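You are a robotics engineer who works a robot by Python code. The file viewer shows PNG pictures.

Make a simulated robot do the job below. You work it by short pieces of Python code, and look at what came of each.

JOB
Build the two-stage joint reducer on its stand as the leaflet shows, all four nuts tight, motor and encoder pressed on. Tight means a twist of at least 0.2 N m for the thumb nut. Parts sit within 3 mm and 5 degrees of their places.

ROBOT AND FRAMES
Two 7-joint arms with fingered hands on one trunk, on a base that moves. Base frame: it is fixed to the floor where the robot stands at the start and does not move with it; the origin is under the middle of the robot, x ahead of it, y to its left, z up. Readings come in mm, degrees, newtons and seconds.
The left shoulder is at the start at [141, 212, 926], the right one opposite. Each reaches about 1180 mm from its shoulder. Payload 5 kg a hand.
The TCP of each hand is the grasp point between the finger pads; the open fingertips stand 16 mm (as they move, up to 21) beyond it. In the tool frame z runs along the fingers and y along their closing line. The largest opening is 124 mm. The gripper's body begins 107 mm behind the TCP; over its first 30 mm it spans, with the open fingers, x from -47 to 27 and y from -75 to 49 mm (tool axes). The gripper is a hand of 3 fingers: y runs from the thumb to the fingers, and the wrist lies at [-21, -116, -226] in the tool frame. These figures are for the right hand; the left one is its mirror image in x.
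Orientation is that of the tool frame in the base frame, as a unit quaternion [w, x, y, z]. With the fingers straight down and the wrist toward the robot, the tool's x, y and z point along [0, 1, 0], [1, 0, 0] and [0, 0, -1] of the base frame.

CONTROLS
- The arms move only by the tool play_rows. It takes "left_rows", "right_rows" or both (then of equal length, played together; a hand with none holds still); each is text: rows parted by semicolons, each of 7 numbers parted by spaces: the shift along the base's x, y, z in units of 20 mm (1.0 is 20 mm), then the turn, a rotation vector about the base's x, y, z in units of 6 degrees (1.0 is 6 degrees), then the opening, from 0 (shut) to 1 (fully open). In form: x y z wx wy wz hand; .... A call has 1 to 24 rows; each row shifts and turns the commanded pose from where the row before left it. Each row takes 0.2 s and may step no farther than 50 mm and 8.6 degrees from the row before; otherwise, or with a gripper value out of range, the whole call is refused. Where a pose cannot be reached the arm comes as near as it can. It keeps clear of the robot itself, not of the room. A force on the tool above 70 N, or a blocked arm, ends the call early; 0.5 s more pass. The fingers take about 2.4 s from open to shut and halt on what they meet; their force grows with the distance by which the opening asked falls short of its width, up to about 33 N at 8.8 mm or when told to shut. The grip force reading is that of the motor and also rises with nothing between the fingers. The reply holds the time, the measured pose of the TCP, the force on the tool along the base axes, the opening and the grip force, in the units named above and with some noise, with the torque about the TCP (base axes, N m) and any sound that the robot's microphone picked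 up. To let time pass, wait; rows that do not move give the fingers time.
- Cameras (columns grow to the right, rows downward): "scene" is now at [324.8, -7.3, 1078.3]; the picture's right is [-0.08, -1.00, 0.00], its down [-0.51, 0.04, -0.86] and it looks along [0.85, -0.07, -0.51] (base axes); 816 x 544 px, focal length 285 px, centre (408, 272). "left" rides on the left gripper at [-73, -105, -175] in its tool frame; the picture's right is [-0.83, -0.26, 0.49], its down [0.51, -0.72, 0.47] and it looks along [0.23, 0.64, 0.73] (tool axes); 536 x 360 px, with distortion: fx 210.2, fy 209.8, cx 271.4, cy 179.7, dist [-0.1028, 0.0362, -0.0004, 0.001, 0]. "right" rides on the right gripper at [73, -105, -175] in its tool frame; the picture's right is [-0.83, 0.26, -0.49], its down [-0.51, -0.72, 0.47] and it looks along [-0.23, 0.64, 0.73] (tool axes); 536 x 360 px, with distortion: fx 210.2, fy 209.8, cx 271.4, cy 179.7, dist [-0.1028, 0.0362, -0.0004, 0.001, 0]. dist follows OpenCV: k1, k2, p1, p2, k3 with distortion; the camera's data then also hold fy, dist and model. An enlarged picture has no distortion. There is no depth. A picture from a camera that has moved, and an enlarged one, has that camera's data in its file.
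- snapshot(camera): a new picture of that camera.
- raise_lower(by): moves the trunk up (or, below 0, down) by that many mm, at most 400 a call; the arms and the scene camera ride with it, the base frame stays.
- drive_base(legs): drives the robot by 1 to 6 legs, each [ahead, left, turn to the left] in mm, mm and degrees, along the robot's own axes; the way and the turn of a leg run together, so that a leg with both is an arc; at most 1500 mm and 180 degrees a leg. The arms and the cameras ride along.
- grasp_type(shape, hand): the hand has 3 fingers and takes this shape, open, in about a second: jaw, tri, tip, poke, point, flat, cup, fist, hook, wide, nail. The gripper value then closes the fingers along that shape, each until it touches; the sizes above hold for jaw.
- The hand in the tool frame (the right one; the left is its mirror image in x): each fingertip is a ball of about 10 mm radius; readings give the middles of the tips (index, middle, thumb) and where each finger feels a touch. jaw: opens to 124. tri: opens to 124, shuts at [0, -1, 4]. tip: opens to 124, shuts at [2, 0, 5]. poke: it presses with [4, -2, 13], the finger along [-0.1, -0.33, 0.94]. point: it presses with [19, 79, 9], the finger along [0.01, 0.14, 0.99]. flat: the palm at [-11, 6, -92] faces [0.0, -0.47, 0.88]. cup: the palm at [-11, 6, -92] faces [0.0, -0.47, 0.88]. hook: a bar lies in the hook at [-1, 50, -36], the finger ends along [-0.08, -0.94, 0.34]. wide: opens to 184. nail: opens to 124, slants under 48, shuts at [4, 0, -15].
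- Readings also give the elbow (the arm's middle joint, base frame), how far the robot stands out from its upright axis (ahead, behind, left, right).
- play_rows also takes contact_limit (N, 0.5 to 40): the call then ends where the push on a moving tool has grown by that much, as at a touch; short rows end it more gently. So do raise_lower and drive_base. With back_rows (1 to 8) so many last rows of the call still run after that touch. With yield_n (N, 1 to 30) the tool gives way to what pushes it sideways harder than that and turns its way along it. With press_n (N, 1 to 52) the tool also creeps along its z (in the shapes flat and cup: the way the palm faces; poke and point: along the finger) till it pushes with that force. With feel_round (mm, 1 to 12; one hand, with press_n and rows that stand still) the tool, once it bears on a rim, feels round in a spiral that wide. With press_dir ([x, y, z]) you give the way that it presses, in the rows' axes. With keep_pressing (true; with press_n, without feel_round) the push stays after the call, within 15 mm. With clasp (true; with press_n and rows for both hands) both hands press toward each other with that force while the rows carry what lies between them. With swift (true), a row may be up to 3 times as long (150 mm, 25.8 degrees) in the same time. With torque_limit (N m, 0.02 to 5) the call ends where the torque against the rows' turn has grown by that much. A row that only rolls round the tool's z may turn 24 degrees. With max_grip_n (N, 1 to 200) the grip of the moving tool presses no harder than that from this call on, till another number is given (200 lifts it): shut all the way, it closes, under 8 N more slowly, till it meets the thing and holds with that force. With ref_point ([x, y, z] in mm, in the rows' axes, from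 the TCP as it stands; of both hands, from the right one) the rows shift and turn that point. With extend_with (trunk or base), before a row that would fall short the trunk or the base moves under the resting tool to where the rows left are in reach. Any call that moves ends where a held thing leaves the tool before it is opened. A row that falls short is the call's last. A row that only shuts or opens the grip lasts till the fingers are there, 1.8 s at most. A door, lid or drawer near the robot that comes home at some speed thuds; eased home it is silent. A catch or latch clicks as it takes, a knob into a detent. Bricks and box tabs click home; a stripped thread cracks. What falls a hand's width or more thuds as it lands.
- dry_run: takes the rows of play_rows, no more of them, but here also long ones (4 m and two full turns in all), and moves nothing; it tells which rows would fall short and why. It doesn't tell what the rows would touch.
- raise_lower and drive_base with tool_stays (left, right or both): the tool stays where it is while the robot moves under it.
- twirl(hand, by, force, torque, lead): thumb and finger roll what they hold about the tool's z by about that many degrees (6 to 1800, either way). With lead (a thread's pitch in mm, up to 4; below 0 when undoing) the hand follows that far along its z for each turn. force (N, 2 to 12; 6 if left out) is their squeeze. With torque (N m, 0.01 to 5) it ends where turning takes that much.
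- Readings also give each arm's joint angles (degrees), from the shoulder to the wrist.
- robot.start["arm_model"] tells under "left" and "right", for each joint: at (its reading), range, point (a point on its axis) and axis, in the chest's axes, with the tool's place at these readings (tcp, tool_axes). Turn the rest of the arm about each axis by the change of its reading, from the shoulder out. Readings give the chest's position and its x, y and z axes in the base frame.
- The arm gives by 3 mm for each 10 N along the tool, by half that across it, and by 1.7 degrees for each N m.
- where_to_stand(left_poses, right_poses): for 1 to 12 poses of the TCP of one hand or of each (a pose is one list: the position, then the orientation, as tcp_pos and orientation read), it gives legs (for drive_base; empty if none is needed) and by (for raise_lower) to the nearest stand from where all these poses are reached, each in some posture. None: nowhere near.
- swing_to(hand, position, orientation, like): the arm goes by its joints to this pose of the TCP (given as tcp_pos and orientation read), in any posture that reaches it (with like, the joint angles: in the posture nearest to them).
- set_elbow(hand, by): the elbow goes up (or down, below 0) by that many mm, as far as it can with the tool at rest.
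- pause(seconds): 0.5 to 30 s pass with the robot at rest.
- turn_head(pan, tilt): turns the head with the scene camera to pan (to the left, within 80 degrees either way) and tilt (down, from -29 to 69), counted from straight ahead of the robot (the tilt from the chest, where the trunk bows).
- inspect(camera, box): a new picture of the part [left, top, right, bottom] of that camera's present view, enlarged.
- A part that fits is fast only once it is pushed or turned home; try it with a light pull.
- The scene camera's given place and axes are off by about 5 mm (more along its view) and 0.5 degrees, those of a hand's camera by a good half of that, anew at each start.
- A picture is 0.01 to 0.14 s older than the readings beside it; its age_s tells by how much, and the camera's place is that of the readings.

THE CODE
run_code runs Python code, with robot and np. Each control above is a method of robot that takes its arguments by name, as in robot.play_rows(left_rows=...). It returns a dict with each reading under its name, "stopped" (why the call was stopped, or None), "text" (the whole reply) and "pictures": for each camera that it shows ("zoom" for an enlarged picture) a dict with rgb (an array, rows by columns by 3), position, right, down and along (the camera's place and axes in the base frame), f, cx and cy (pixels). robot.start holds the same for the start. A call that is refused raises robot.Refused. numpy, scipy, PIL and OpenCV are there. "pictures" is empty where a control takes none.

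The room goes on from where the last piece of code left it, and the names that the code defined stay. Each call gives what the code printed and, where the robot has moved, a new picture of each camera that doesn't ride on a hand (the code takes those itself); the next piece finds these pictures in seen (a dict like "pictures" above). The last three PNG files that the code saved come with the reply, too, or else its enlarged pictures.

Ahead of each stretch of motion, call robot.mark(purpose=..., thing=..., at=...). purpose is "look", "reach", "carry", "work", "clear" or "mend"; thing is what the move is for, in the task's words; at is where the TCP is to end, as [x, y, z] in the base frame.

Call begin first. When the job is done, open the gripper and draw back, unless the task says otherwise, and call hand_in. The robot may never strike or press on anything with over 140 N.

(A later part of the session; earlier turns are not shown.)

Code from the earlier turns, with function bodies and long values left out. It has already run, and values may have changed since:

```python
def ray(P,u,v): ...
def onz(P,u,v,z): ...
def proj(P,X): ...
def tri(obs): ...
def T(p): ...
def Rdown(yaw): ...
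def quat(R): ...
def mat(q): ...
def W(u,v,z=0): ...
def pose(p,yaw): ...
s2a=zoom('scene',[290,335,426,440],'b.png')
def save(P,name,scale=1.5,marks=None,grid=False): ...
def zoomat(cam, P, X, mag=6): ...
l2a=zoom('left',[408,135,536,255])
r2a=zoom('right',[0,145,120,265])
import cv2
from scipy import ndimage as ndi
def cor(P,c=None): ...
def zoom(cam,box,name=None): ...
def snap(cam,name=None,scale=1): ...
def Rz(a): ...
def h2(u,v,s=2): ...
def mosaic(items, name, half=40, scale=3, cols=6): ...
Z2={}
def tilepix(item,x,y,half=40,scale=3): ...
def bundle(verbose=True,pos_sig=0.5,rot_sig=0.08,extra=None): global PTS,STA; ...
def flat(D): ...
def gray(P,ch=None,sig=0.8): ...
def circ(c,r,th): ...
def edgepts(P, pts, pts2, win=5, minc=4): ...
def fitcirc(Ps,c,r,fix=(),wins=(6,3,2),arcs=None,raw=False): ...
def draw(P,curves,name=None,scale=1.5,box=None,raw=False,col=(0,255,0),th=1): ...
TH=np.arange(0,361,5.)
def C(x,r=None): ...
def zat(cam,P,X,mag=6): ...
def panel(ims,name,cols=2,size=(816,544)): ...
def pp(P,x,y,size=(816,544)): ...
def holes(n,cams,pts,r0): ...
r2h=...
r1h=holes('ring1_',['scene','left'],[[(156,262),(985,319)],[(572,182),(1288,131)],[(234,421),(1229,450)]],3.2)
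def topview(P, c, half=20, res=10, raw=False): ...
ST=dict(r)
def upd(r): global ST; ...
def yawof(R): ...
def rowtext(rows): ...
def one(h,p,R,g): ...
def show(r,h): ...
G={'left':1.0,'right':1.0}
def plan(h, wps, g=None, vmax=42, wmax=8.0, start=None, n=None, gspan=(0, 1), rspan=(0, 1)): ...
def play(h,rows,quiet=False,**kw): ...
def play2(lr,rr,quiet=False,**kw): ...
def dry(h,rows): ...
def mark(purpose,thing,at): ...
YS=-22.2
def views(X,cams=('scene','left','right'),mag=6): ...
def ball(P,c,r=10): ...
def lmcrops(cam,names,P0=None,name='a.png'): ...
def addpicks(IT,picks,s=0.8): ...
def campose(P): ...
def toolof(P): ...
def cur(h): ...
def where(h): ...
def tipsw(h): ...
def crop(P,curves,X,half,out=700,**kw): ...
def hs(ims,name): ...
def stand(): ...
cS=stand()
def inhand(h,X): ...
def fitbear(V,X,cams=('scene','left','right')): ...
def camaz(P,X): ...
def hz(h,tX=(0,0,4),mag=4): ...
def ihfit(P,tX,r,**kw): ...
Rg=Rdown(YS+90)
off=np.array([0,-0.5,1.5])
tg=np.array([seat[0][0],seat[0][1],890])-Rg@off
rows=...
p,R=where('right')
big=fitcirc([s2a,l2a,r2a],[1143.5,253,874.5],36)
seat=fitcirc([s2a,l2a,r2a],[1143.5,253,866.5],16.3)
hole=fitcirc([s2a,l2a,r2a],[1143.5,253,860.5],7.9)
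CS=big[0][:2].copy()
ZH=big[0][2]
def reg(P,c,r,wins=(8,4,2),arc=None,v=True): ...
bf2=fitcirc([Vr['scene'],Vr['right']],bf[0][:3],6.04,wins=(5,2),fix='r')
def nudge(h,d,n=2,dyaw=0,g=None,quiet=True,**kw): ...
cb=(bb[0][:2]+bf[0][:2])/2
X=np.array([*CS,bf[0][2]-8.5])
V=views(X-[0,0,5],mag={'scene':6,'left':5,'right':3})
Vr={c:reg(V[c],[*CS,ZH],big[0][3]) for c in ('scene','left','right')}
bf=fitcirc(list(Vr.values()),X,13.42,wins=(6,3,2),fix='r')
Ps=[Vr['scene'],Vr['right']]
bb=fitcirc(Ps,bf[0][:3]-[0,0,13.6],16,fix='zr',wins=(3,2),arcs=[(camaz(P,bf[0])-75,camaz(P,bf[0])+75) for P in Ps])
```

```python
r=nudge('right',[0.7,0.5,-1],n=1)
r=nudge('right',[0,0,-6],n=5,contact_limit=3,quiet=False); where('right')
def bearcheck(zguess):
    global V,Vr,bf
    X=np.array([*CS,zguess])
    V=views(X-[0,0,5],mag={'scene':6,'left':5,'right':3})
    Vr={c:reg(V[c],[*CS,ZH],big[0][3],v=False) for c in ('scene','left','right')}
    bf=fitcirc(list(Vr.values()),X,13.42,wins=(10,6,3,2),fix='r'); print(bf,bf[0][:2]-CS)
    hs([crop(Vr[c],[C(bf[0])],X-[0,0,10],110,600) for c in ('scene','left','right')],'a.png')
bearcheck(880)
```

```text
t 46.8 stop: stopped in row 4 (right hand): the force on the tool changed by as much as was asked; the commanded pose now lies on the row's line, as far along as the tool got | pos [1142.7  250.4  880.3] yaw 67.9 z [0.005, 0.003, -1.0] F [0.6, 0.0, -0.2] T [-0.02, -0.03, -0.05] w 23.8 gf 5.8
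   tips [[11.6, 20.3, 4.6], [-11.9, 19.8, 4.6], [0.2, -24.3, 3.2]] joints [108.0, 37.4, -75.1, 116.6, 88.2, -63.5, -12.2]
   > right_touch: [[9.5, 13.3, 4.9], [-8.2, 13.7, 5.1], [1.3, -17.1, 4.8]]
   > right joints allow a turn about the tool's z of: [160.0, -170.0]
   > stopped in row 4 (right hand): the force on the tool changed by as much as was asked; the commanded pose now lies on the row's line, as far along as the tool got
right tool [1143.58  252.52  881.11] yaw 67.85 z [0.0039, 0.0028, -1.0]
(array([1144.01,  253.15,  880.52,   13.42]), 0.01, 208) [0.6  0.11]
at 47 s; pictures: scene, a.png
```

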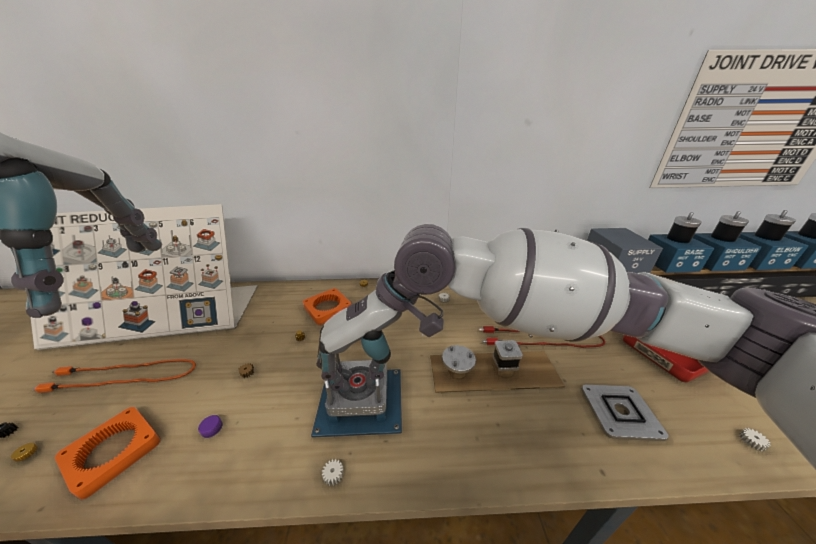

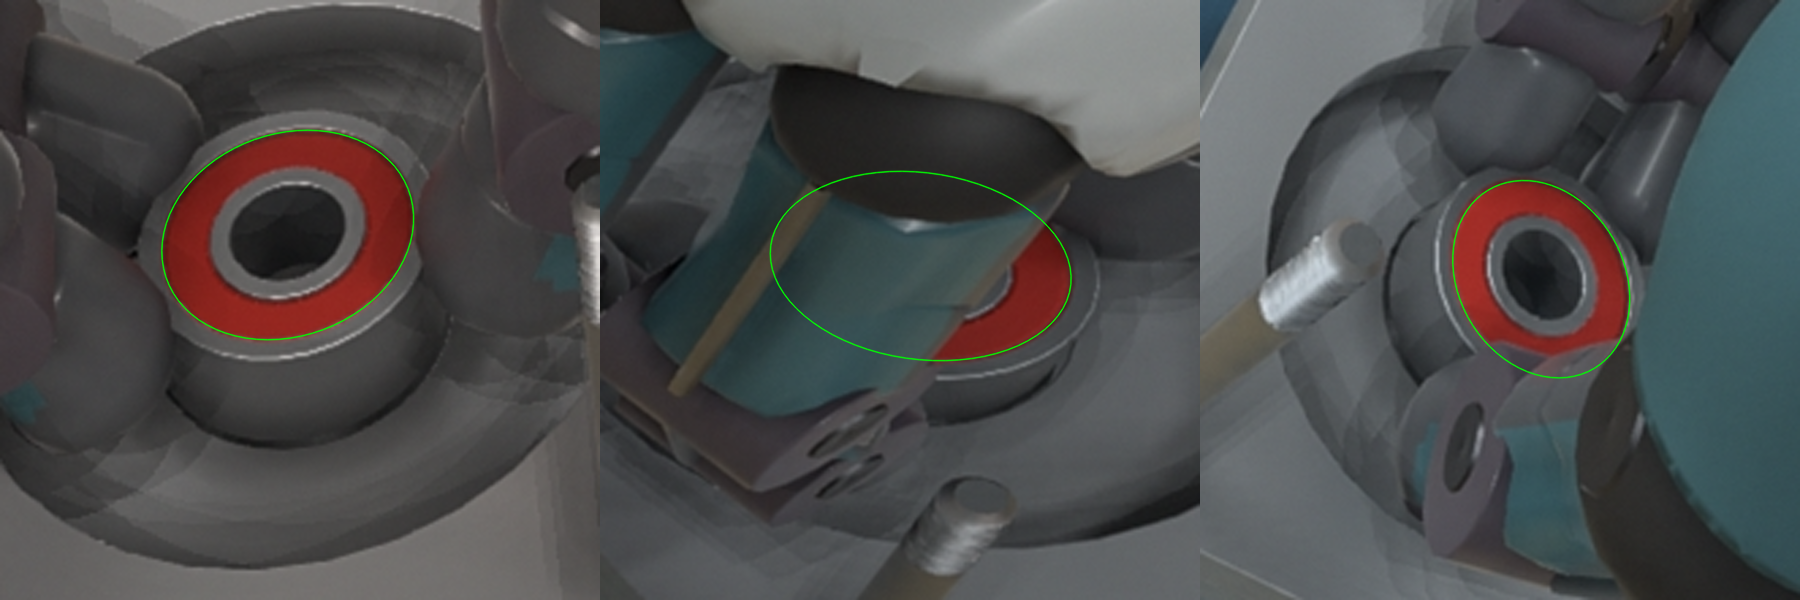

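```python
mark('work','bearing',[1143,253,879])
r=play('right',[[-0.25/20,0,0,0,0,0,0],[-0.25/20,0,0,0,0,0,0],[0,0,0,0,0,0,0],[0,0,0,0,0,0,0]],press_n=2.5); where('right')
bearcheck(879.5)
```

```text
t 47.7 stop: None | pos [1142.   251.   880.8] yaw 67.9 z [0.006, 0.001, -1.0] F [1.7, -0.1, 2.6] T [-0.08, 0.0, 0.01] w 22.8 gf 5.8
   tips [[13.3, 19.7, 5.0], [-11.9, 19.8, 4.6], [0.1, -24.5, 4.5]] joints [108.0, 37.4, -75.2, 116.7, 88.1, -63.6, -12.1]
   > left_mean force: [-0.11, -0.07, 0.31]
   > right_mean force: [0.82, 0.33, 2.87]
   > right_touch: [[9.4, 13.1, 5.8], [-7.1, 13.8, 4.8], [1.9, -20.0, 8.1]]
   > right joints allow a turn about the tool's z of: [160.0, -170.0]
right tool [1143.03  252.83  880.65] yaw 67.88 z [0.0061, 0.0014, -1.0]
(array([1143.12,  253.57,  880.53,   13.42]), 0.08, 205) [-0.29  0.53]
at 48 s; pictures: scene, a.png
```

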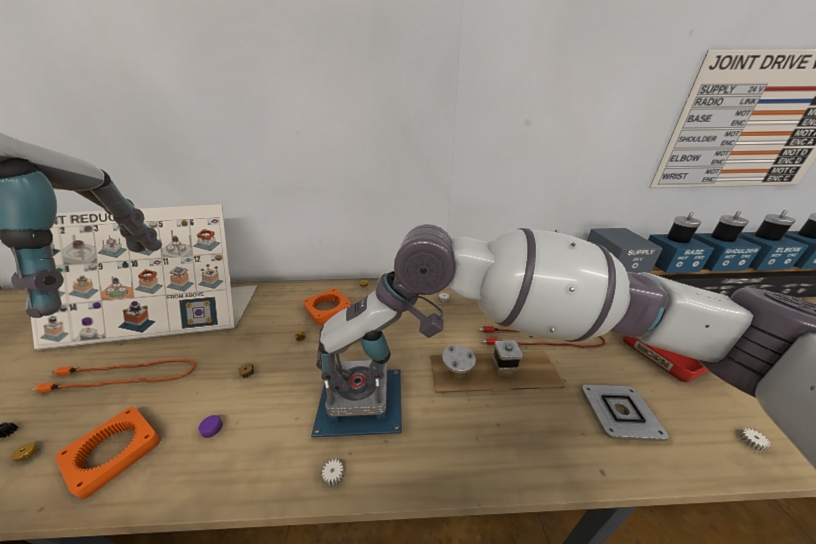

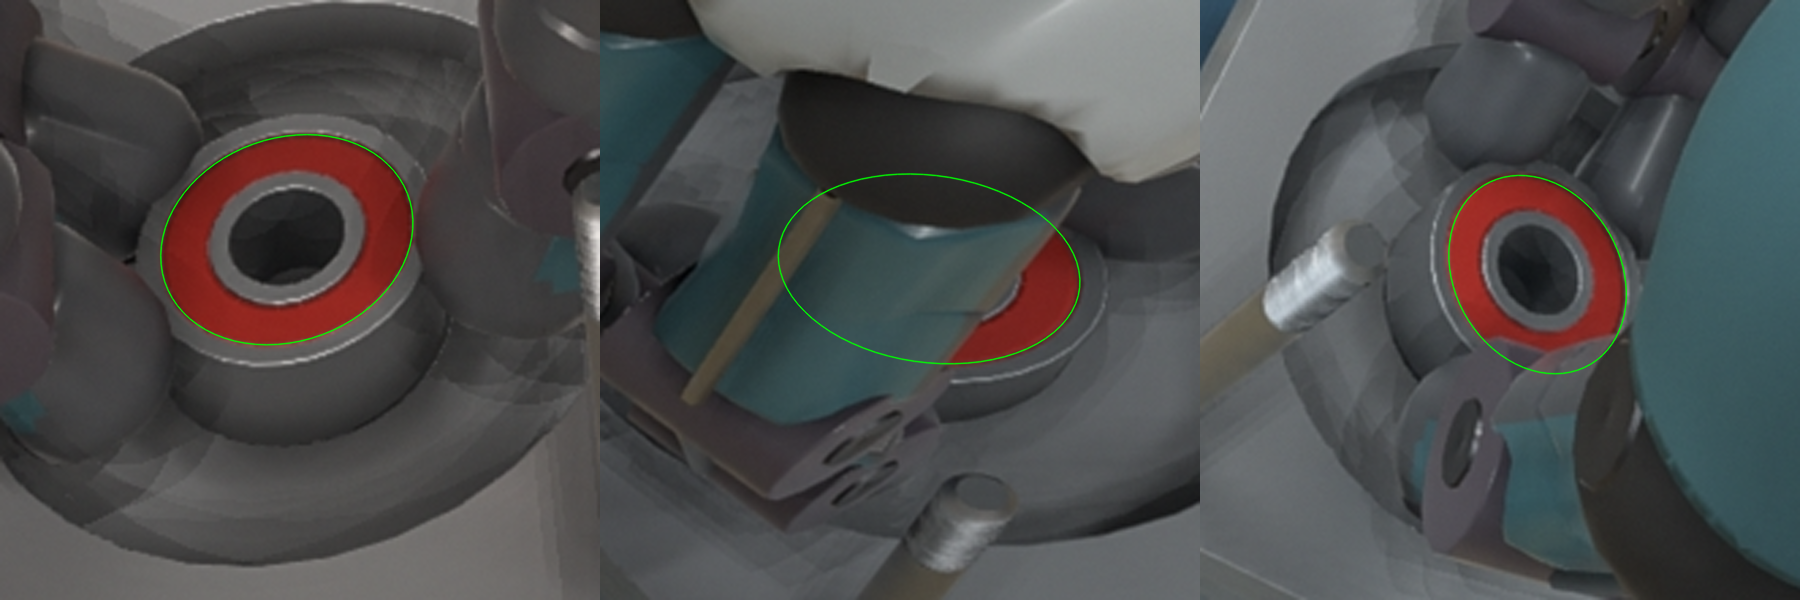

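```python
mark('clear','bearing',[1143,253,905])
r=play('right',[[0,0,0,0,0,0,30/124],[0,0,0,0,0,0,30/124]])
bearcheck(877)
```

```text
t 49.2 stop: None | pos [1141.9  250.7  880.8] yaw 67.9 z [0.006, 0.001, -1.0] F [0.5, -1.2, 3.5] T [0.01, 0.03, -0.04] w 29.8 gf 0.1
   tips [[14.2, 22.1, 5.1], [-12.3, 24.6, 4.1], [-0.5, -25.3, 3.1]] joints [108.0, 37.4, -75.1, 116.7, 88.1, -63.5, -12.1]
   > left_mean force: [-0.13, -0.07, 0.02]
   > right_mean force: [0.41, 0.13, 2.63]
   > right_touch: [[19.8, 30.0, 8.3], [-14.8, 33.1, 8.7], [3.8, -33.7, 10.7]]
   > right joints allow a turn about the tool's z of: [160.0, -170.0]
(array([1143.42,  253.15,  874.61,   13.42]), 0.03, 213) [0.   0.11]
at 49 s; pictures: scene, a.png
```

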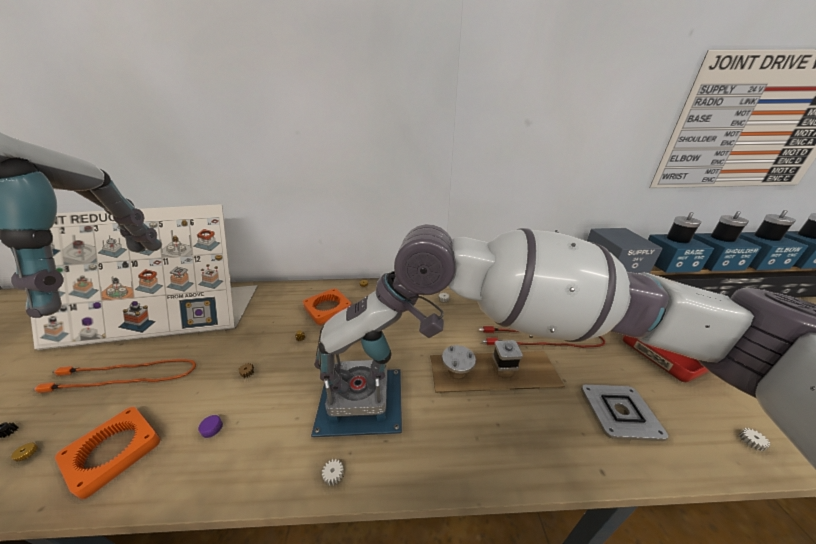

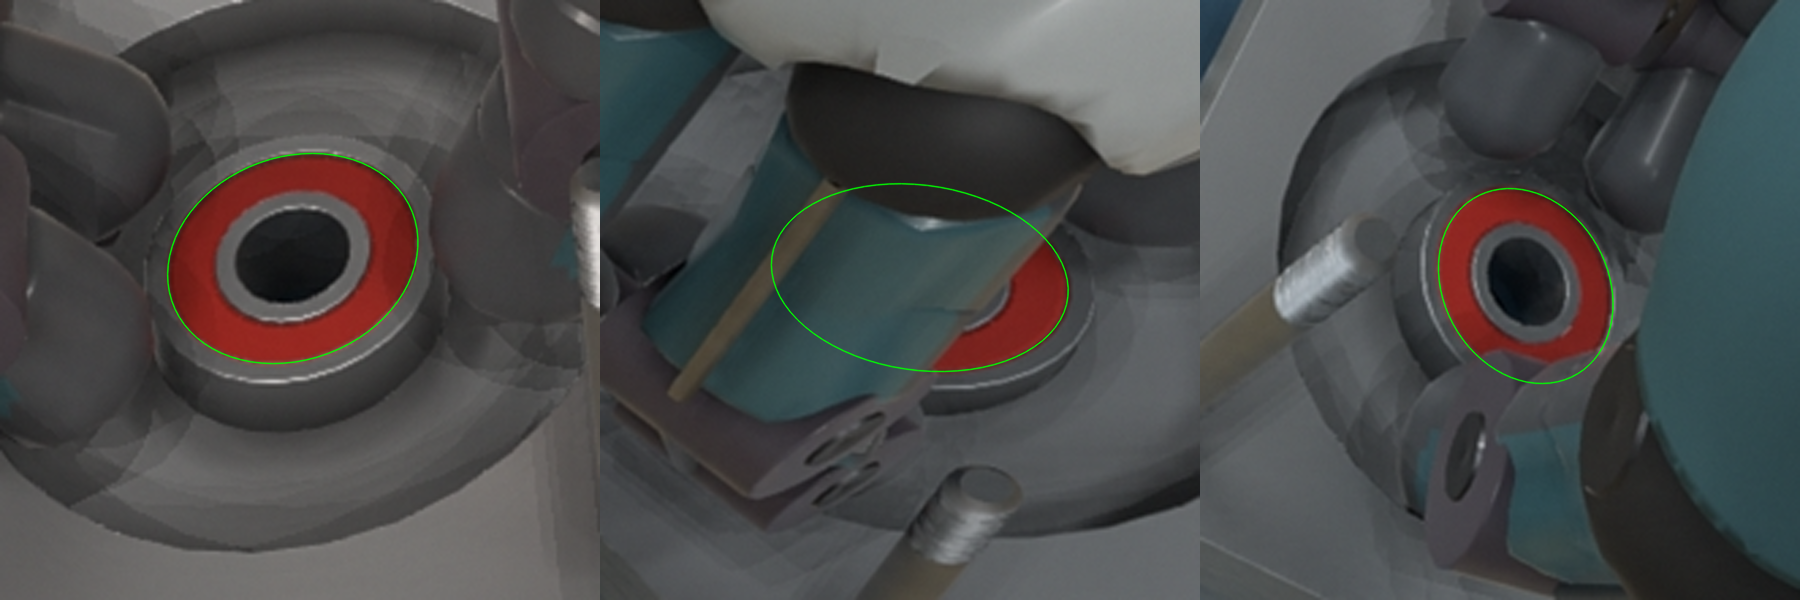

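```python
def polar(P,c,rs,n=720,raw=False):
    Q=P if raw else cor(P); th=np.arange(n)*360/n; Gm=P['rgb'].astype(float)
    out=[]
    for r_ in rs:
        p=proj(Q,circ(c,r_,th)); out.append(np.stack([ndi.map_coordinates(Gm[...,k],[p[:,1],p[:,0]],order=1,mode='nearest') for k in range(3)],1))
    return th,np.array(out)
def phase(P,c,rs,N,arc=None,sign=1):
    th,val=polar(P,c,rs); g=val.mean((0,2))
    g=g-ndi.uniform_filter1d(g,int(720/N),mode='wrap')
    w=np.ones_like(th) if arc is None else (((th-arc[0])%360)<(arc[1]-arc[0])).astype(float)
    z=sign*(g*w*np.exp(1j*N*np.radians(th))).sum()/w.sum()
    return (np.degrees(np.angle(z))/N)%(360/N),abs(z)
def refit(n,cams,Hs): return np.array([fitcirc([Z2[n,c] for c in cams],h[:3]+[0.5,0.1,1],h[3],wins=(4,2))[0] for h in Hs])
r2h=refit('ring2_',['scene','left'],r2h); r1h=refit('ring1_',['scene','left'],r1h); print(r2h,r1h)
c2=r2h[:,:3].mean(0); a2=np.degrees(np.arctan2(*(r2h[:,:2]-c2[:2]).T[::-1])); print(c2,a2,np.linalg.norm(r2h[:,:2]-c2[:2],axis=1))
c1=(r1h[0,:3]+r1h[1,:3])/2; a1=np.degrees(np.arctan2(*(r1h[:,:2]-c1[:2]).T[::-1])); print(c1,a1)
for P,c,a in [(Z2['ring2_','left'],c2,a2),(Z2['ring2_','scene'],c2,a2),(Z2['ring1_','scene'],c1,a1)]:
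    ph,amp=phase(P,c,[36.3,36.8,37.2],48,sign=-1); print('gap phase',ph,amp,'rel. to the holes',(ph-np.mean(a%90))%7.5)
studs=np.array([PTS[k][:2] for k in ['bBL','bBR','bFL','bFR']]); sa=np.degrees(np.arctan2(*(studs-studs.mean(0)).T[::-1])); print(sa,np.mean(sa%90)-45)
YS=float(np.mean(sa%90)-45)
STUD=np.array([CS+55.15*np.array([np.cos(np.radians(YS+45+90*k)),np.sin(np.radians(YS+45+90*k))]) for k in range(4)])
def boxd(q,x0,x1,y0,y1): return np.hypot(max(x0-q[0],0,q[0]-x1),max(y0-q[1],0,q[1]-y1))
def clear(h,c,yaw,others=()):
    R=Rdown(yaw)[:2,:2]; m=1 if h=='right' else -1; d=[]
    for s in STUD:
        q=R.T@(s-c); q[0]*=m; d+= [boxd(q,-13,13.5,-54,55)-2.7, boxd(q,-26,0,-5,51)-2.7]
    e=[99]
    for o in others:
        q=R.T@(o-c); e+=[np.hypot(q[0],abs(q[1])-28)-25]
    return min(d),min(e)
def pin(phi): return CS+22.5*np.array([np.cos(np.radians(phi)),np.sin(np.radians(phi))])
for base in [0,15,30,45,60,75,90,105]:
    s=''
    for k in range(3):
        phi=YS+base+120*k; best=max((min(clear('right',pin(phi),y,[pin(phi+120),pin(phi-120)])),y) for y in range(-60,111,2)); b1=max((min(clear('right',pin(phi),y)),y) for y in range(-60,111,2))
        s+=' | phi %.0f: %.1f at %d (alone %.1f at %d)'%(phi,*best,*b1)
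    print(base,s)
```

```text
[[1472.33  302.42  845.16    3.18]
 [1491.42  227.17  845.09    3.12]
 [1416.05  208.11  845.07    3.19]
 [1397.02  283.35  845.14    3.22]] [[1232.44  689.15  845.46    3.21]
 [1209.48  581.96  845.32    3.24]
 [1167.36  647.18  845.24    3.24]]
[1444.2   255.26  845.12] [  59.19  -30.75 -120.84  149.24] [54.91 54.94 54.92 54.91]
[1220.96  635.55  845.39] [  77.91 -102.09  167.76]
gap phase 2.862749069482313 7.959037584815774 rel. to the holes 3.654187800637253
gap phase 2.9576450354805974 7.209056329744781 rel. to the holes 3.749083766635536
gap phase 6.658121067660576 10.939716273328917 rel. to the holes 3.796935457107324
[  22.84  -67.18  112.74 -157.24] -22.2079035506287
0  | phi -22: -2.7 at 92 (alone 13.6 at 0) | phi 98: -1.0 at 30 (alone 11.5 at 68) | phi 218: 1.2 at 110 (alone 11.6 at 68)
15  | phi -7: -2.0 at 106 (alone 16.3 at -20) | phi 113: 2.5 at 20 (alone 6.8 at 68) | phi 233: -2.4 at -60 (alone 17.0 at 68)
30  | phi 8: 3.1 at 110 (alone 11.5 at -22) | phi 128: 3.2 at 26 (alone 11.6 at -22) | phi 248: -2.7 at 2 (alone 17.1 at 76)
45  | phi 23: 3.9 at 110 (alone 6.8 at -22) | phi 143: 0.9 at 68 (alone 17.0 at -22) | phi 263: -2.0 at 16 (alone 13.9 at 78)
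60  | phi 38: 1.2 at 110 (alone 5.2 at 102) | phi 158: 0.2 at 68 (alone 17.1 at -14) | phi 278: 3.1 at 20 (alone 8.1 at 78)
75  | phi 53: 0.9 at -22 (alone 8.7 at 96) | phi 173: 0.9 at 68 (alone 13.9 at -12) | phi 293: 3.9 at 22 (alone 3.9 at 22)
90  | phi 68: 0.2 at -22 (alone 13.6 at 90) | phi 188: -1.0 at -60 (alone 8.1 at -12) | phi 308: 3.2 at 24 (alone 5.2 at 12)
105  | phi 83: 0.9 at -22 (alone 16.3 at 70) | phi 203: 2.5 at 110 (alone 6.7 at 68) | phi 323: -2.2 at 28 (alone 8.7 at 6)
at 49 s; pictures: none, as the robot has not moved
```

```python
import itertools
RHO=YS+3.75
yr={'right':range(16,105,2),'left':range(-140,-60,2)}
res=[]
for base in range(0,120,5):
    ph=[YS+base+120*k for k in range(3)]
    for order in itertools.permutations(range(3)):
        sol=[]
        for i,k in enumerate(order):
            oth=[pin(ph[j]) for j in order[:i]]
            sol.append({h:max((round(min(clear(h,pin(ph[k]),y,oth)),1),y) for y in yr[h]) for h in yr})
        sc=[max(s['right'][0],s['left'][0]) for s in sol]
        res.append((min(sc),sum(sc),base,[round(ph[k]) for k in order],sol))
res.sort(key=lambda x:(-x[0],-x[1]))
for x in res[:14]: print(x[:4],[{h[0]:(float(v[0]),v[1]) for h,v in s.items()} for s in x[4]])
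```

```text
(np.float64(5.0), np.float64(28.1), 95, [73, 313, 193]) [{'r': (15.1, 82), 'l': (17.1, -116)}, {'r': (6.0, 16), 'l': (-2.7, -112)}, {'r': (-1.6, 104), 'l': (5.0, -68)}]
(np.float64(5.0), np.float64(22.1), 95, [313, 73, 193]) [{'r': (6.0, 16), 'l': (-2.7, -62)}, {'r': (5.4, 52), 'l': (11.1, -140)}, {'r': (-1.6, 104), 'l': (5.0, -68)}]
(np.float64(4.9), np.float64(28.0), 25, [243, 3, 123]) [{'r': (17.2, 72), 'l': (15.0, -126)}, {'r': (-2.6, 104), 'l': (5.9, -62)}, {'r': (4.9, 24), 'l': (-1.9, -132)}]
(np.float64(4.9), np.float64(22.200000000000003), 25, [3, 243, 123]) [{'r': (-2.6, 104), 'l': (5.9, -62)}, {'r': (11.4, 98), 'l': (5.6, -96)}, {'r': (4.9, 24), 'l': (-1.9, -132)}]
(np.float64(4.4), np.float64(29.199999999999996), 20, [238, -2, 118]) [{'r': (17.9, 70), 'l': (16.1, -120)}, {'r': (-2.7, 104), 'l': (6.9, -62)}, {'r': (4.4, 20), 'l': (-0.0, -132)}]
(np.float64(4.4), np.float64(28.6), 35, [253, 133, 13]) [{'r': (16.7, 78), 'l': (11.9, -136)}, {'r': (7.5, 20), 'l': (-0.8, -116)}, {'r': (-0.9, 92), 'l': (4.4, -66)}]
(np.float64(4.4), np.float64(24.1), 20, [-2, 238, 118]) [{'r': (-2.6, 16), 'l': (6.9, -62)}, {'r': (12.8, 98), 'l': (7.8, -96)}, {'r': (4.4, 20), 'l': (-0.0, -132)}]
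(np.float64(4.4), np.float64(23.0), 35, [133, 253, 13]) [{'r': (7.5, 20), 'l': (2.3, -112)}, {'r': (11.1, 40), 'l': (11.1, -140)}, {'r': (-0.9, 92), 'l': (4.4, -66)}]
(np.float64(4.4), np.float64(19.799999999999997), 65, [43, 163, 283]) [{'r': (6.2, 100), 'l': (10.2, -122)}, {'r': (0.2, 68), 'l': (5.2, -62)}, {'r': (4.4, 24), 'l': (-3.4, -140)}]
(np.float64(4.4), np.float64(18.1), 65, [163, 43, 283]) [{'r': (3.1, 16), 'l': (5.2, -62)}, {'r': (6.2, 100), 'l': (8.5, -106)}, {'r': (4.4, 24), 'l': (-3.4, -140)}]
(np.float64(4.3), np.float64(29.2), 100, [78, 318, 198]) [{'r': (16.1, 76), 'l': (18.0, -114)}, {'r': (6.9, 18), 'l': (-2.7, -108)}, {'r': (-0.0, 92), 'l': (4.3, -64)}]
(np.float64(4.3), np.float64(28.400000000000002), 85, [63, 183, 303]) [{'r': (11.9, 94), 'l': (16.8, -124)}, {'r': (-1.2, 72), 'l': (7.3, -64)}, {'r': (4.3, 22), 'l': (-0.9, -132)}]
(np.float64(4.3), np.float64(24.000000000000004), 100, [318, 78, 198]) [{'r': (6.9, 18), 'l': (-2.7, -62)}, {'r': (7.8, 52), 'l': (12.8, -140)}, {'r': (-0.0, 92), 'l': (4.3, -64)}]
(np.float64(4.3), np.float64(22.900000000000002), 85, [183, 63, 303]) [{'r': (2.2, 68), 'l': (7.3, -64)}, {'r': (11.3, 96), 'l': (11.3, -84)}, {'r': (4.3, 22), 'l': (-0.9, -132)}]
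at 49 s; pictures: none, as the robot has not moved
```

```python
Pc=[Z2['carrier_','scene'],Z2['carrier_','right']]
car=fitcirc(Pc,[1123.2,56,866.5],32,wins=(5,2)); print(car)
cb=fitcirc(Pc[:1],car[0][:3]-[0,0,7],32,fix='xyr',wins=(5,2),arcs=[(camaz(Pc[0],car[0])-60,camaz(Pc[0],car[0])+60)]); print(cb)
pins=np.array([tri([pp(Z2['carrier_',c],*a) for c,a in zip(['scene','right'],q)])[0] for q in [[(440,271),(1221,312)],[(555,312),(1298,447)],[(461,363),(1107,449)]]]); print(pins)
phi0=np.mean(np.degrees(np.arctan2(*(pins[:,:2]-pins[:,:2].mean(0)).T[::-1]))%120); print(phi0)
pc=car[0][:3]; ypick=(YS+90)-((YS+85)-phi0); Rg=Rdown(ypick); print(ypick)
mark('reach','output carrier',[pc[0],pc[1],867])
p,R=cur('right')
rows=plan('right',[(p+[0,0,25],None),(p+[0,-3,70],None),(p+[-5,-60,90],None),([pc[0],pc[1]+15,945],None),([pc[0],pc[1],895],Rg)],g=80/124,gspan=(0.2,0.7),rspan=(0.25,0.9))
print(len(rows))
if dry('right',rows): r=play('right',rows)
where('right')
V=views(pc+[0,0,10],cams=('scene','right'),mag={'scene':5,'right':2.2})
for c in ('scene','right'): print(c,fitcirc([V[c]],pc,32,fix='zr',wins=(8,4,2)))
tw=tipsw('right')
hs([crop(V[c],[ball(V[c],t,9.2) for t in tw]+[circ(pc,32,TH)],pc+[0,0,10],175,800) for c in ('scene','right')],'a.png')
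```

```text
(array([1122.98,   56.47,  866.79,   31.98]), 0.06, 167)
(array([1122.98,   56.47,  859.04,   32.  ]), 0.0, 40)
[[1145.04   59.6   877.3 ]
 [1114.54   35.63  877.16]
 [1109.59   74.19  876.74]]
7.706753550069304
12.706753550069301
15
t 52.6 stop: None | pos [1120.7   53.5  893.3] yaw 12.7 z [-0.006, 0.002, -1.0] F [-0.4, -0.6, 0.4] T [0.01, 0.01, -0.02] w 77.8 gf 0.0
   tips [[11.3, 49.0, 4.6], [-12.2, 49.4, 4.7], [-0.5, -50.9, 2.8]] joints [108.1, 59.3, -74.1, 127.9, 63.6, -66.7, 38.1]
   > right joints allow a turn about the tool's z of: [120.0, -210.0]
right tool [1122.96   54.22  892.93] yaw 12.58 z [-0.0064, 0.0046, -1.0]
scene (array([1123.01,   56.8 ,  866.79,   32.  ]), 0.01, 88)
right (array([1122.19,   54.89,  866.79,   32.  ]), 0.02, 72)
at 53 s; pictures: scene, a.png
```

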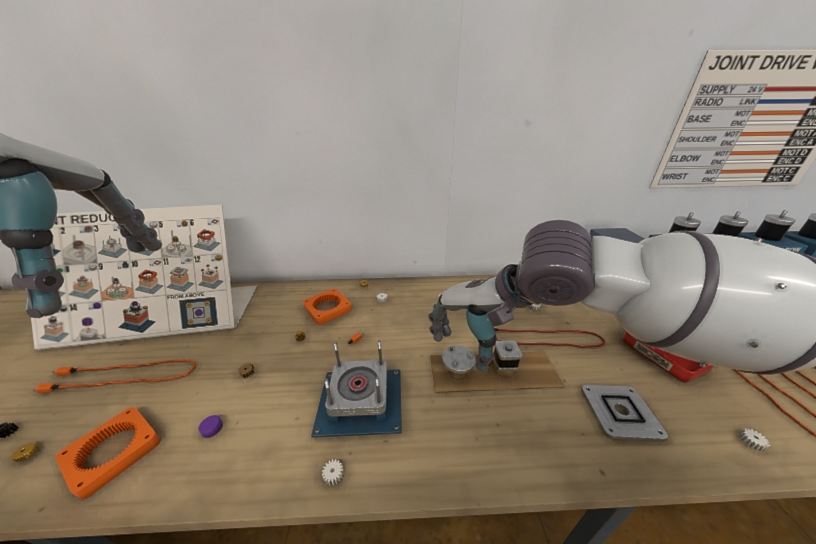

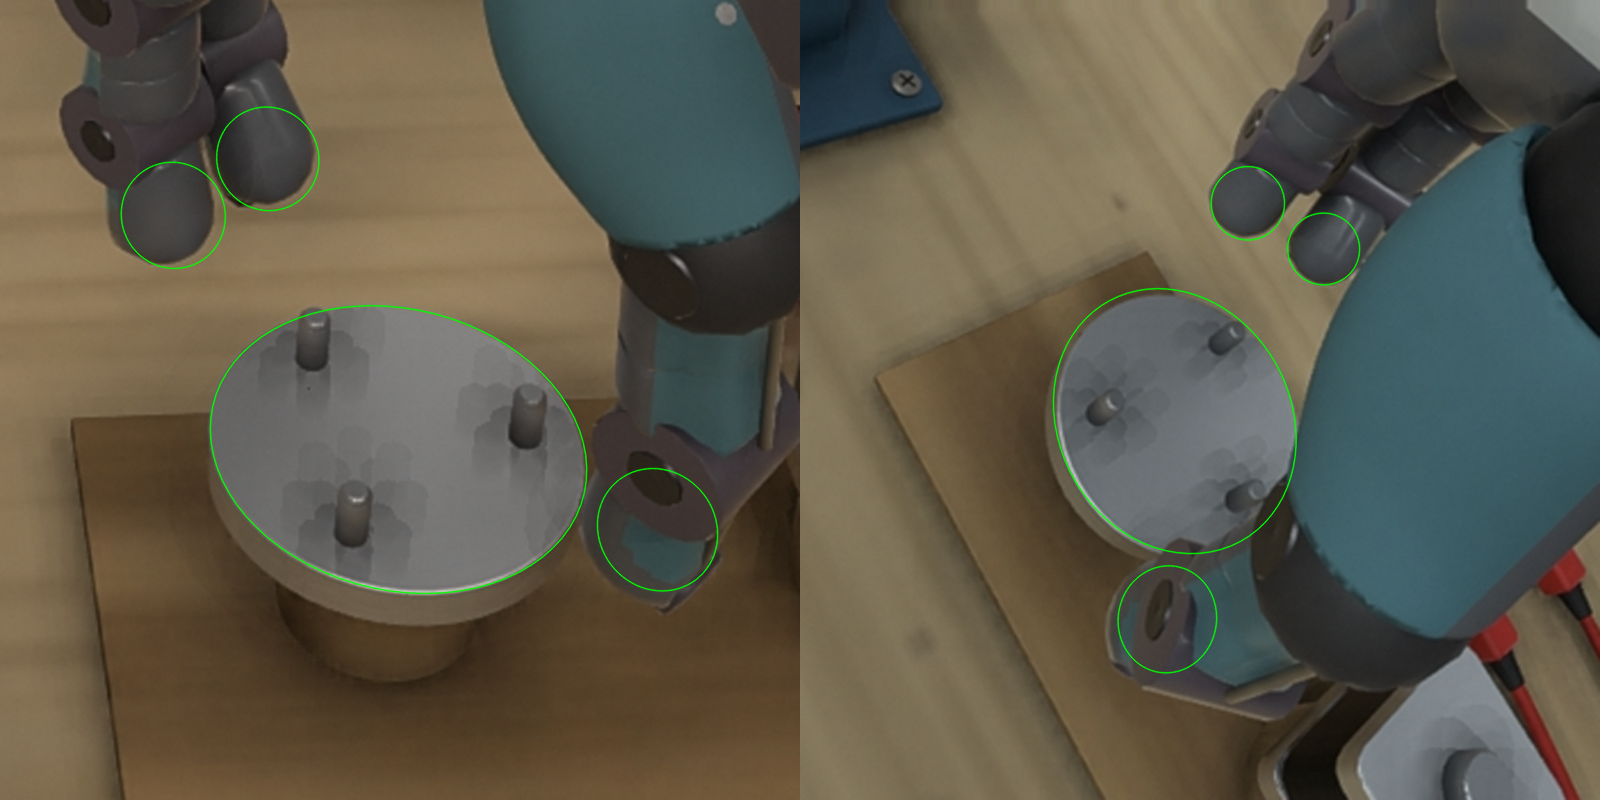

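```python
f=fitcirc([V['right']],[1122.2,54.9,866.8],32,fix='r',wins=(4,2)); print(f)
f=fitcirc([V['right']],[1122.2,54.9,866.8],32,fix='zr',wins=(4,2))
pg=np.array([f[0][0],f[0][1],866.3])-Rg@[-0.4,0,0]
r=play('right',plan('right',[(pg,Rg)],n=4),quiet=True); where('right')
r=play('right',[[0,0,0,0,0,0,0]],max_grip_n=10)
r=upd(robot.pause(seconds=0.5)); show(r,'right')
V=views(pc,cams=('scene','right'),mag={'scene':5,'right':2.2})
tw=tipsw('right')
hs([crop(V[c],[ball(V[c],t,9.2) for t in tw]+[circ(pc,32,TH)],pc,175,800) for c in ('scene','right')],'a.png')
```

```text
(array([1122.52,   54.84,  866.22,   32.  ]), 0.02, 72)
right tool [1123.28   56.96  865.39] yaw 12.64 z [0.0026, 0.0024, -1.0]
t 55.2 stop: None | pos [1122.6   55.2  866.1] yaw 12.7 z [0.0, 0.0, -1.0] F [-0.1, -0.1, 0.3] T [0.01, 0.04, 0.01] w 57.1 gf 9.8
   tips [[13.1, 37.0, 5.5], [-12.7, 38.2, 5.0], [0.1, -39.7, 4.2]] joints [105.4, 59.2, -74.9, 128.0, 59.9, -64.9, 38.8]
   > left_mean force: [0.16, 0.14, 0.19]
   > right_mean force: [0.19, -0.08, 0.05]
   > right_touch: [[10.6, 28.8, 4.5], [-9.0, 31.3, 4.0], [0.1, -31.2, 4.9]]
   > right joints allow a turn about the tool's z of: [120.0, -210.0]
t 55.7 stop: None | pos [1122.8   55.2  866. ] yaw 12.7 z [0.0, 0.0, -1.0] F [0.6, 0.4, 0.2] T [-0.01, -0.03, -0.02] w 55.4 gf 10.2
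   tips [[13.1, 37.0, 5.5], [-12.7, 38.2, 5.0], [-0.1, -38.7, 2.9]] joints [105.4, 59.2, -74.9, 128.0, 59.9, -64.9, 38.8]
   > left_mean force: [0.11, -0.22, 0.06]
   > right_mean force: [-0.36, -0.17, -0.02]
   > right_touch: [[9.0, 30.3, 4.5], [-8.7, 30.9, 4.5], [0.2, -31.1, 2.9]]
at 56 s; pictures: scene, a.png
```

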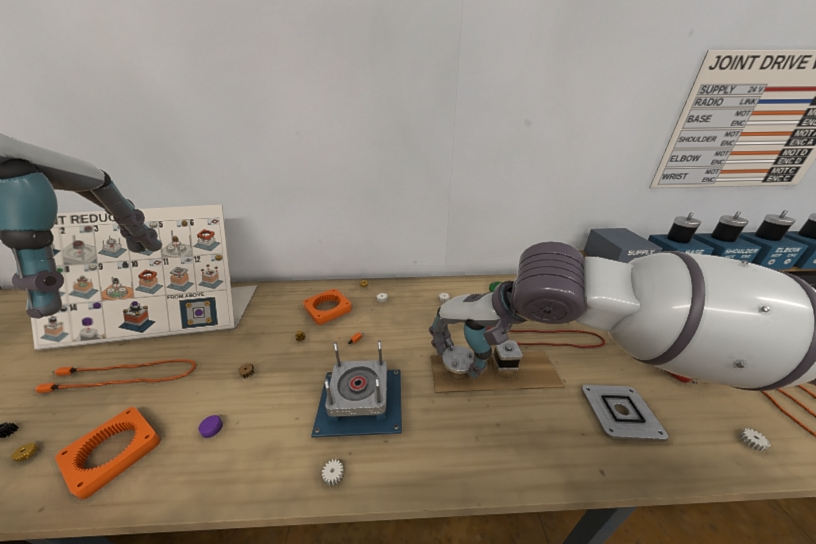

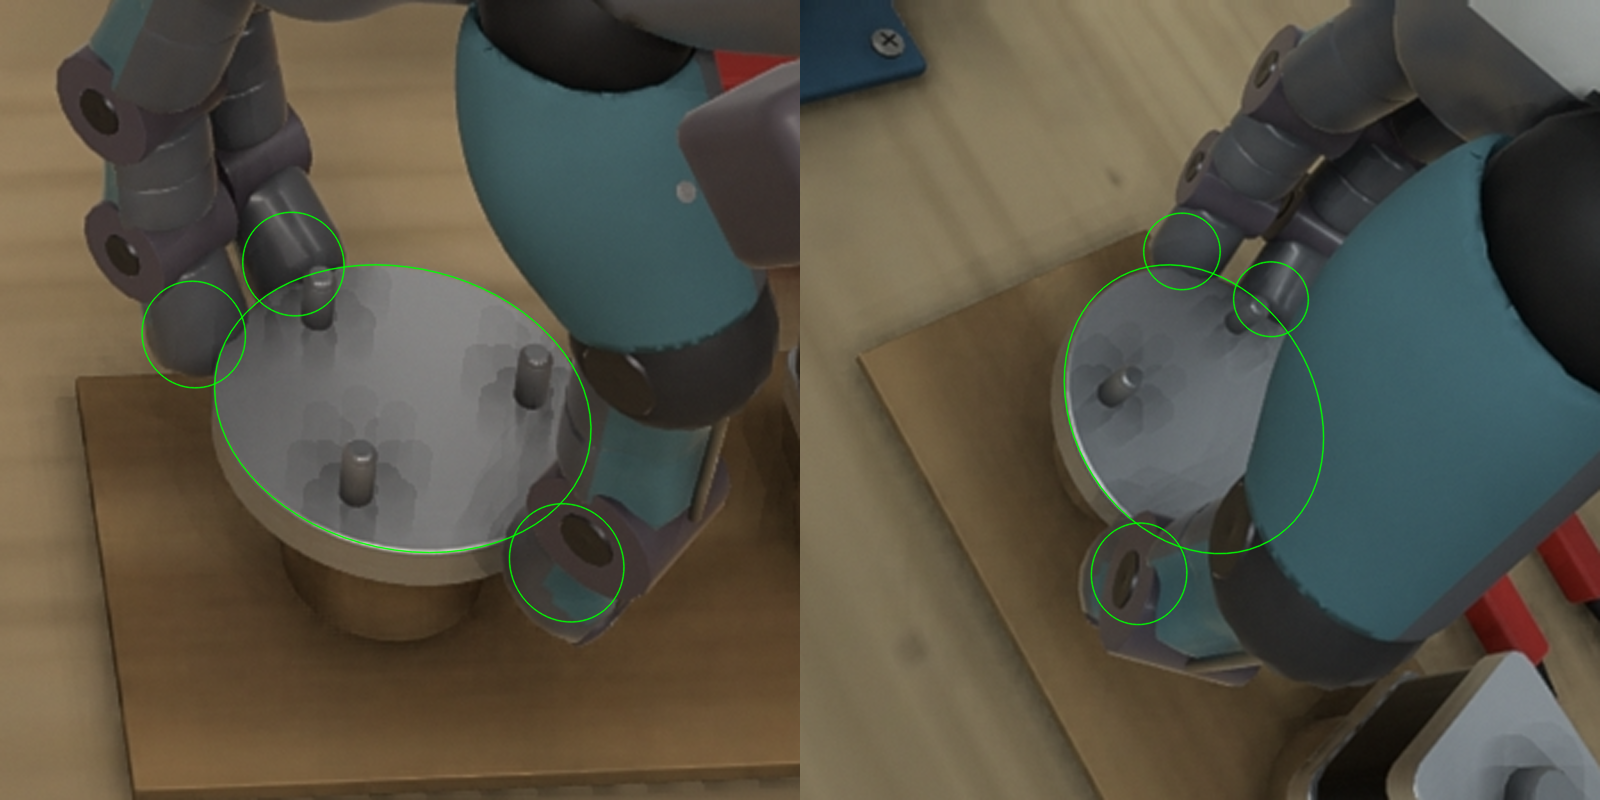

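```python
mark('carry','output carrier',[*CS,888])
p,R=cur('right'); Rg=Rdown(YS+90)
r=play('right',[[0,0,v/20,0,0,0,0] for v in (4,9,14,18)],quiet=True)
Vl=views(pc+[0,0,30],cams=('scene',),mag=5)
print(ST['right_ft_force'],ST.get('right_touch'))
p,R=cur('right'); tg=np.array([*CS,926])-Rg@[-0.2,0,0]
rows=plan('right',[(p+[0,8,35],None),(p+[5,80,60],None),(tg+[-3,-25,42],None),(tg+[0,0,22],None),(tg,Rg)],vmax=33,rspan=(0,0.8))
print(len(rows))
if dry('right',rows): r=play('right',rows)
p,R=where('right')
V=views([*CS,905],mag={'scene':5,'left':4,'right':2.2})
panel([Vl['scene'],V['scene'],V['left'],V['right']],'a.png')
```

```text
[0.0, -0.5, 0.1] [[10.0, 29.3, 4.9], [-8.4, 30.9, 5.3], [-0.8, -31.2, 3.4]]
13
t 59.8 stop: None | pos [1142.1  254.1  927.1] yaw 68.0 z [0.0, 0.0, -1.0] F [-0.2, 0.5, -0.8] T [-0.03, 0.01, 0.0] w 54.3 gf 10.4
   tips [[13.0, 36.5, 4.6], [-12.7, 38.2, 5.0], [-0.1, -38.7, 2.9]] joints [111.9, 36.8, -73.1, 116.8, 91.9, -66.4, -10.3]
   > right_touch: [[10.2, 30.7, 4.7], [-8.7, 32.0, 5.2], [-0.1, -31.1, 2.3]]
   > right joints allow a turn about the tool's z of: [160.0, -170.0]
right tool [1141.93  255.79  927.86] yaw 67.98 z [-0.0006, -0.001, -1.0]
at 60 s; pictures: scene, a.png
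```

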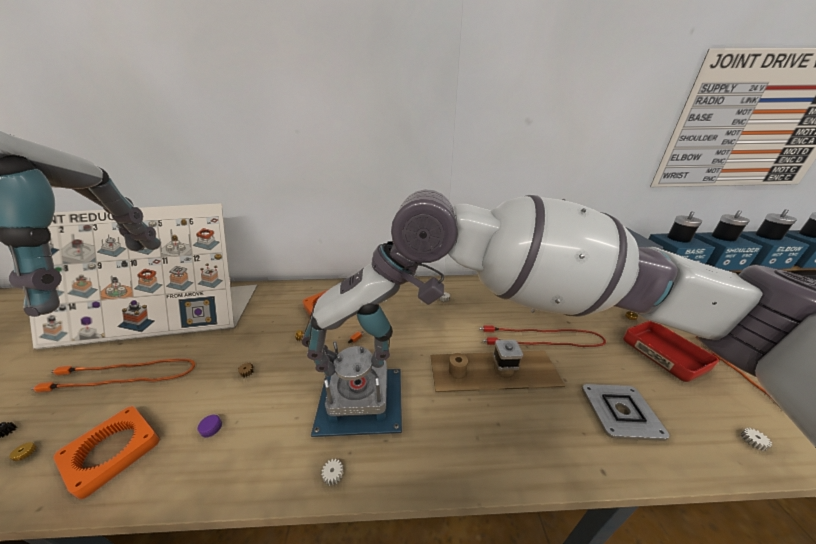

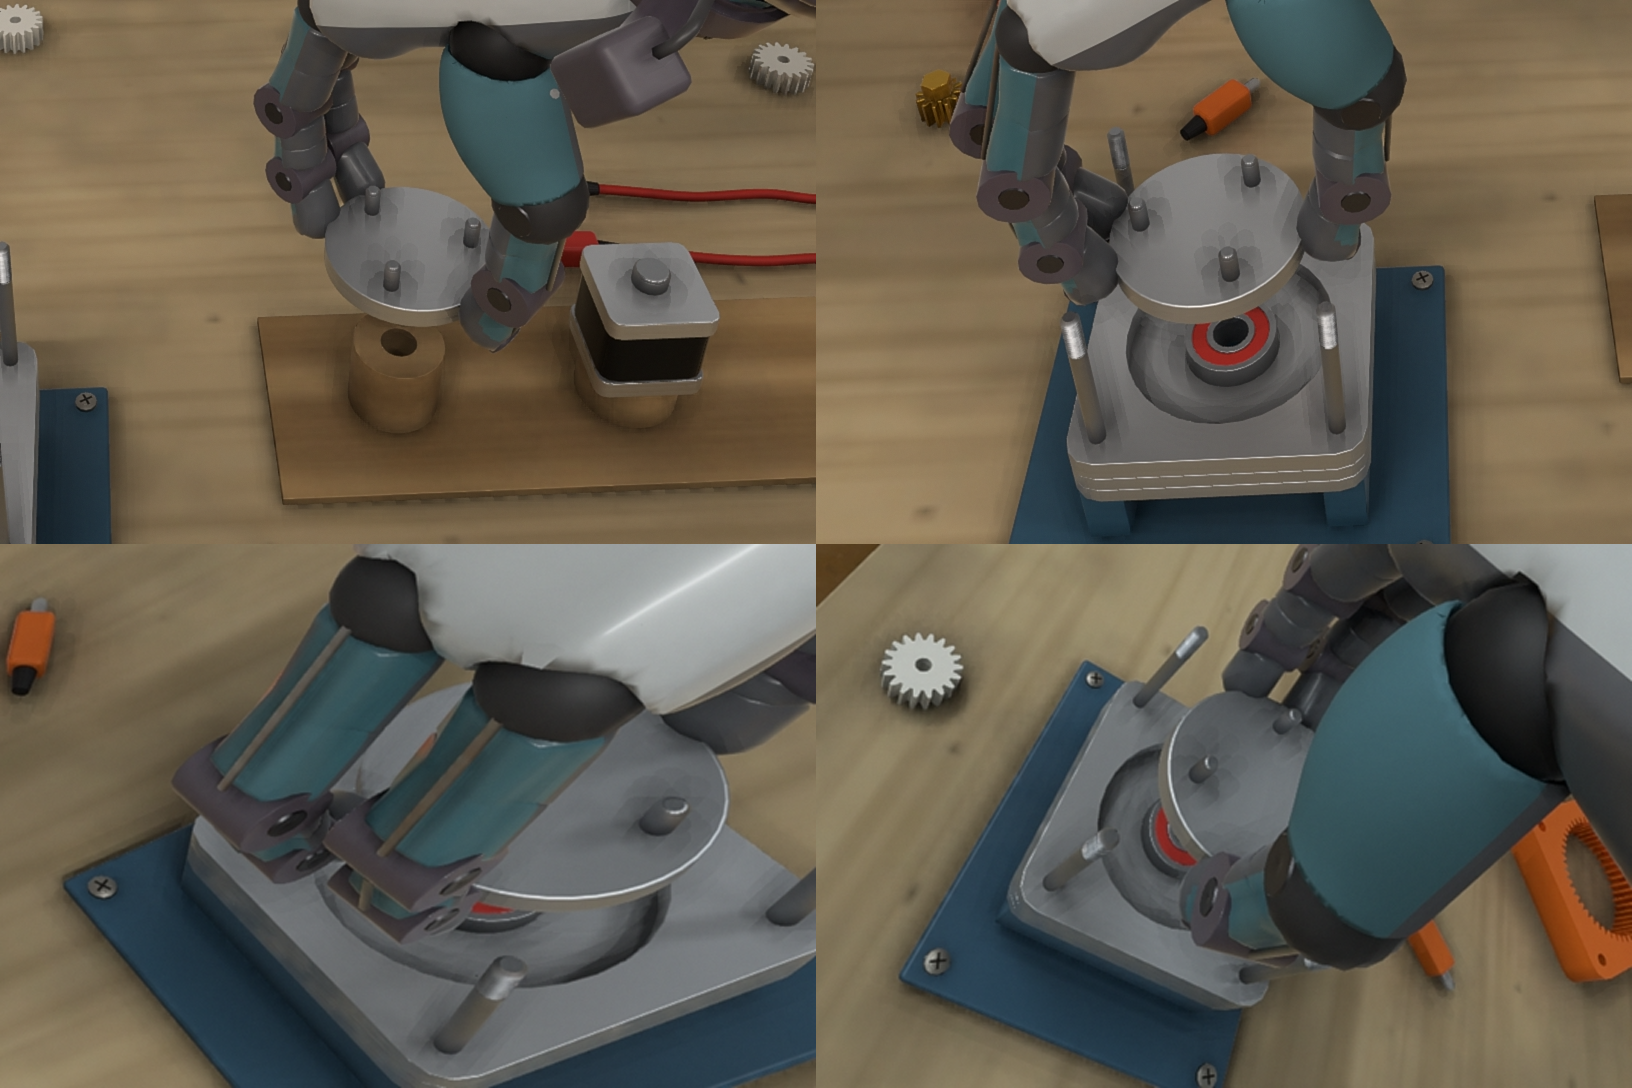

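```python
SCN=['sFL','sFR','sBR','sBL']
def dark(P,c,half,res=8):
    t=topview(P,c,half,res).astype(np.float32).mean(2); return t
def crossfind(P,c,search=3.0,tmpl=None):
    T_=dark(P,c,2.6+search); m=cv2.matchTemplate(T_,tmpl,cv2.TM_CCOEFF_NORMED); _,mx,_,(j,i)=cv2.minMaxLoc(m)
    if not(0<i<m.shape[0]-1 and 0<j<m.shape[1]-1): return None,0
    sub=lambda a,b,c_:(a-c_)/(2*(a-2*b+c_))
    di=i+sub(m[i-1,j],m[i,j],m[i+1,j])-(m.shape[0]-1)/2; dj=j+sub(m[i,j-1],m[i,j],m[i,j+1])-(m.shape[1]-1)/2
    return np.array(c)+[-di/8,-dj/8,0],mx
def crosst(a):
    n=int(2*2.6*8)+1; g=(np.arange(n)-(n-1)/2)/8; Y,X=np.meshgrid(-g,-g); ca,sa=np.cos(np.radians(a)),np.sin(np.radians(a)); x=ca*X+sa*Y; y=-sa*X+ca*Y
    t=1-(((abs(x)<2.6)&(abs(y)<.42))|((abs(y)<2.6)&(abs(x)<.42))).astype(np.float32)
    return ndi.gaussian_filter(t,1.3).astype(np.float32)
TM={}; SCR={}
for n in SCN:
    c=PTS[n]+[0,0,.7]; sc=[(crossfind(s2a,c,2,crosst(a))[1],a) for a in range(0,90,3)]; a=max(sc)[1]; TM[n]=crosst(a)
    o=[]
    for P in (s2a,l2a,r2a):
        u,v=proj(cor(P),c)
        if 8<u<P['rgb'].shape[1]-8 and 8<v<P['rgb'].shape[0]-8:
            X,q=crossfind(P,c,2,TM[n])
            if q>.5: o.append((cor(P),*proj(cor(P),X)))
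    SCR[n],e=tri(o); print(n,a,max(sc)[0],SCR[n],e,Rz(-YS)@(SCR[n]-[*CS,0]))
```

```text
sFL 3 0.9274529814720154 [1116.5   335.13  832.17] [0.03, 0.03] [-55.94  65.83 832.17]
sFR 3 0.8761155605316162 [1067.26  213.08  831.49] [0.09, 0.09] [-55.4  -65.78 831.49]
sBR 3 0.9677286744117737 [1170.73  170.9   831.7 ] [0.11, 0.11] [ 56.33 -65.72 831.7 ]
sBL 3 0.9647901058197021 [1219.77  292.98  832.29] [0.1, 0.1] [ 55.59  65.84 832.29]
at 60 s; pictures: none, as the robot has not moved
```

```python
def SW(a,b,z=0): return np.array([*CS,0])+Rz(YS)@np.array([a,b,z],float)
SG={'sFL':(-1,1),'sFR':(-1,-1),'sBR':(1,-1),'sBL':(1,1)}
ZS=831.9; SA,SB=55.8,65.8
def screwobs(P,search=3.5):
    out=[]; Q=cor(P); h,w=P['rgb'].shape[:2]
    for n in SCN:
        c=SW(SG[n][0]*SA,SG[n][1]*SB,ZS)
        if (c-Q['position'])@Q['along']<10: continue
        u,v=proj(Q,c)
        if 8<u<w-8 and 8<v<h-8:
            X,q=crossfind(P,c,search,TM[n])
            if q>.72: out.append((n,c,proj(Q,X),X-c))
    return out
for P in (s2a,l2a,r2a,V['scene'],V['left'],V['right']):
    f=fitcirc([P],[*CS,ZH],big[0][3],fix='zr',wins=(8,4,2)); print(P['cam'],'big',f[0][:2]-CS,f[1:],[(o[0],np.round(o[3][:2],2).tolist()) for o in screwobs(P)])
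```

```text
scene big [0.1  0.01] (0.03, 85) [('sFL', [0.08, 0.07]), ('sFR', [0.07, -0.09]), ('sBR', [0.26, -0.12]), ('sBL', [0.25, 0.03])]
left big [-0.38  0.36] (0.02, 89) [('sBL', [-0.14, 0.05])]
right big [ 0.1  -0.12] (0.01, 87) [('sFR', [0.38, -0.2]), ('sBR', [0.55, -0.11])]
scene big [-0.05  0.48] (0.05, 63) [('sBR', [0.18, 0.38])]
left big [0.2  1.44] (0.06, 57) [('sBL', [0.66, 1.39])]
right big [-1.03 -0.41] (0.04, 46) [('sFL', [-0.94, -0.71]), ('sBR', [-1.0, 0.01])]
at 60 s; pictures: none, as the robot has not moved
```

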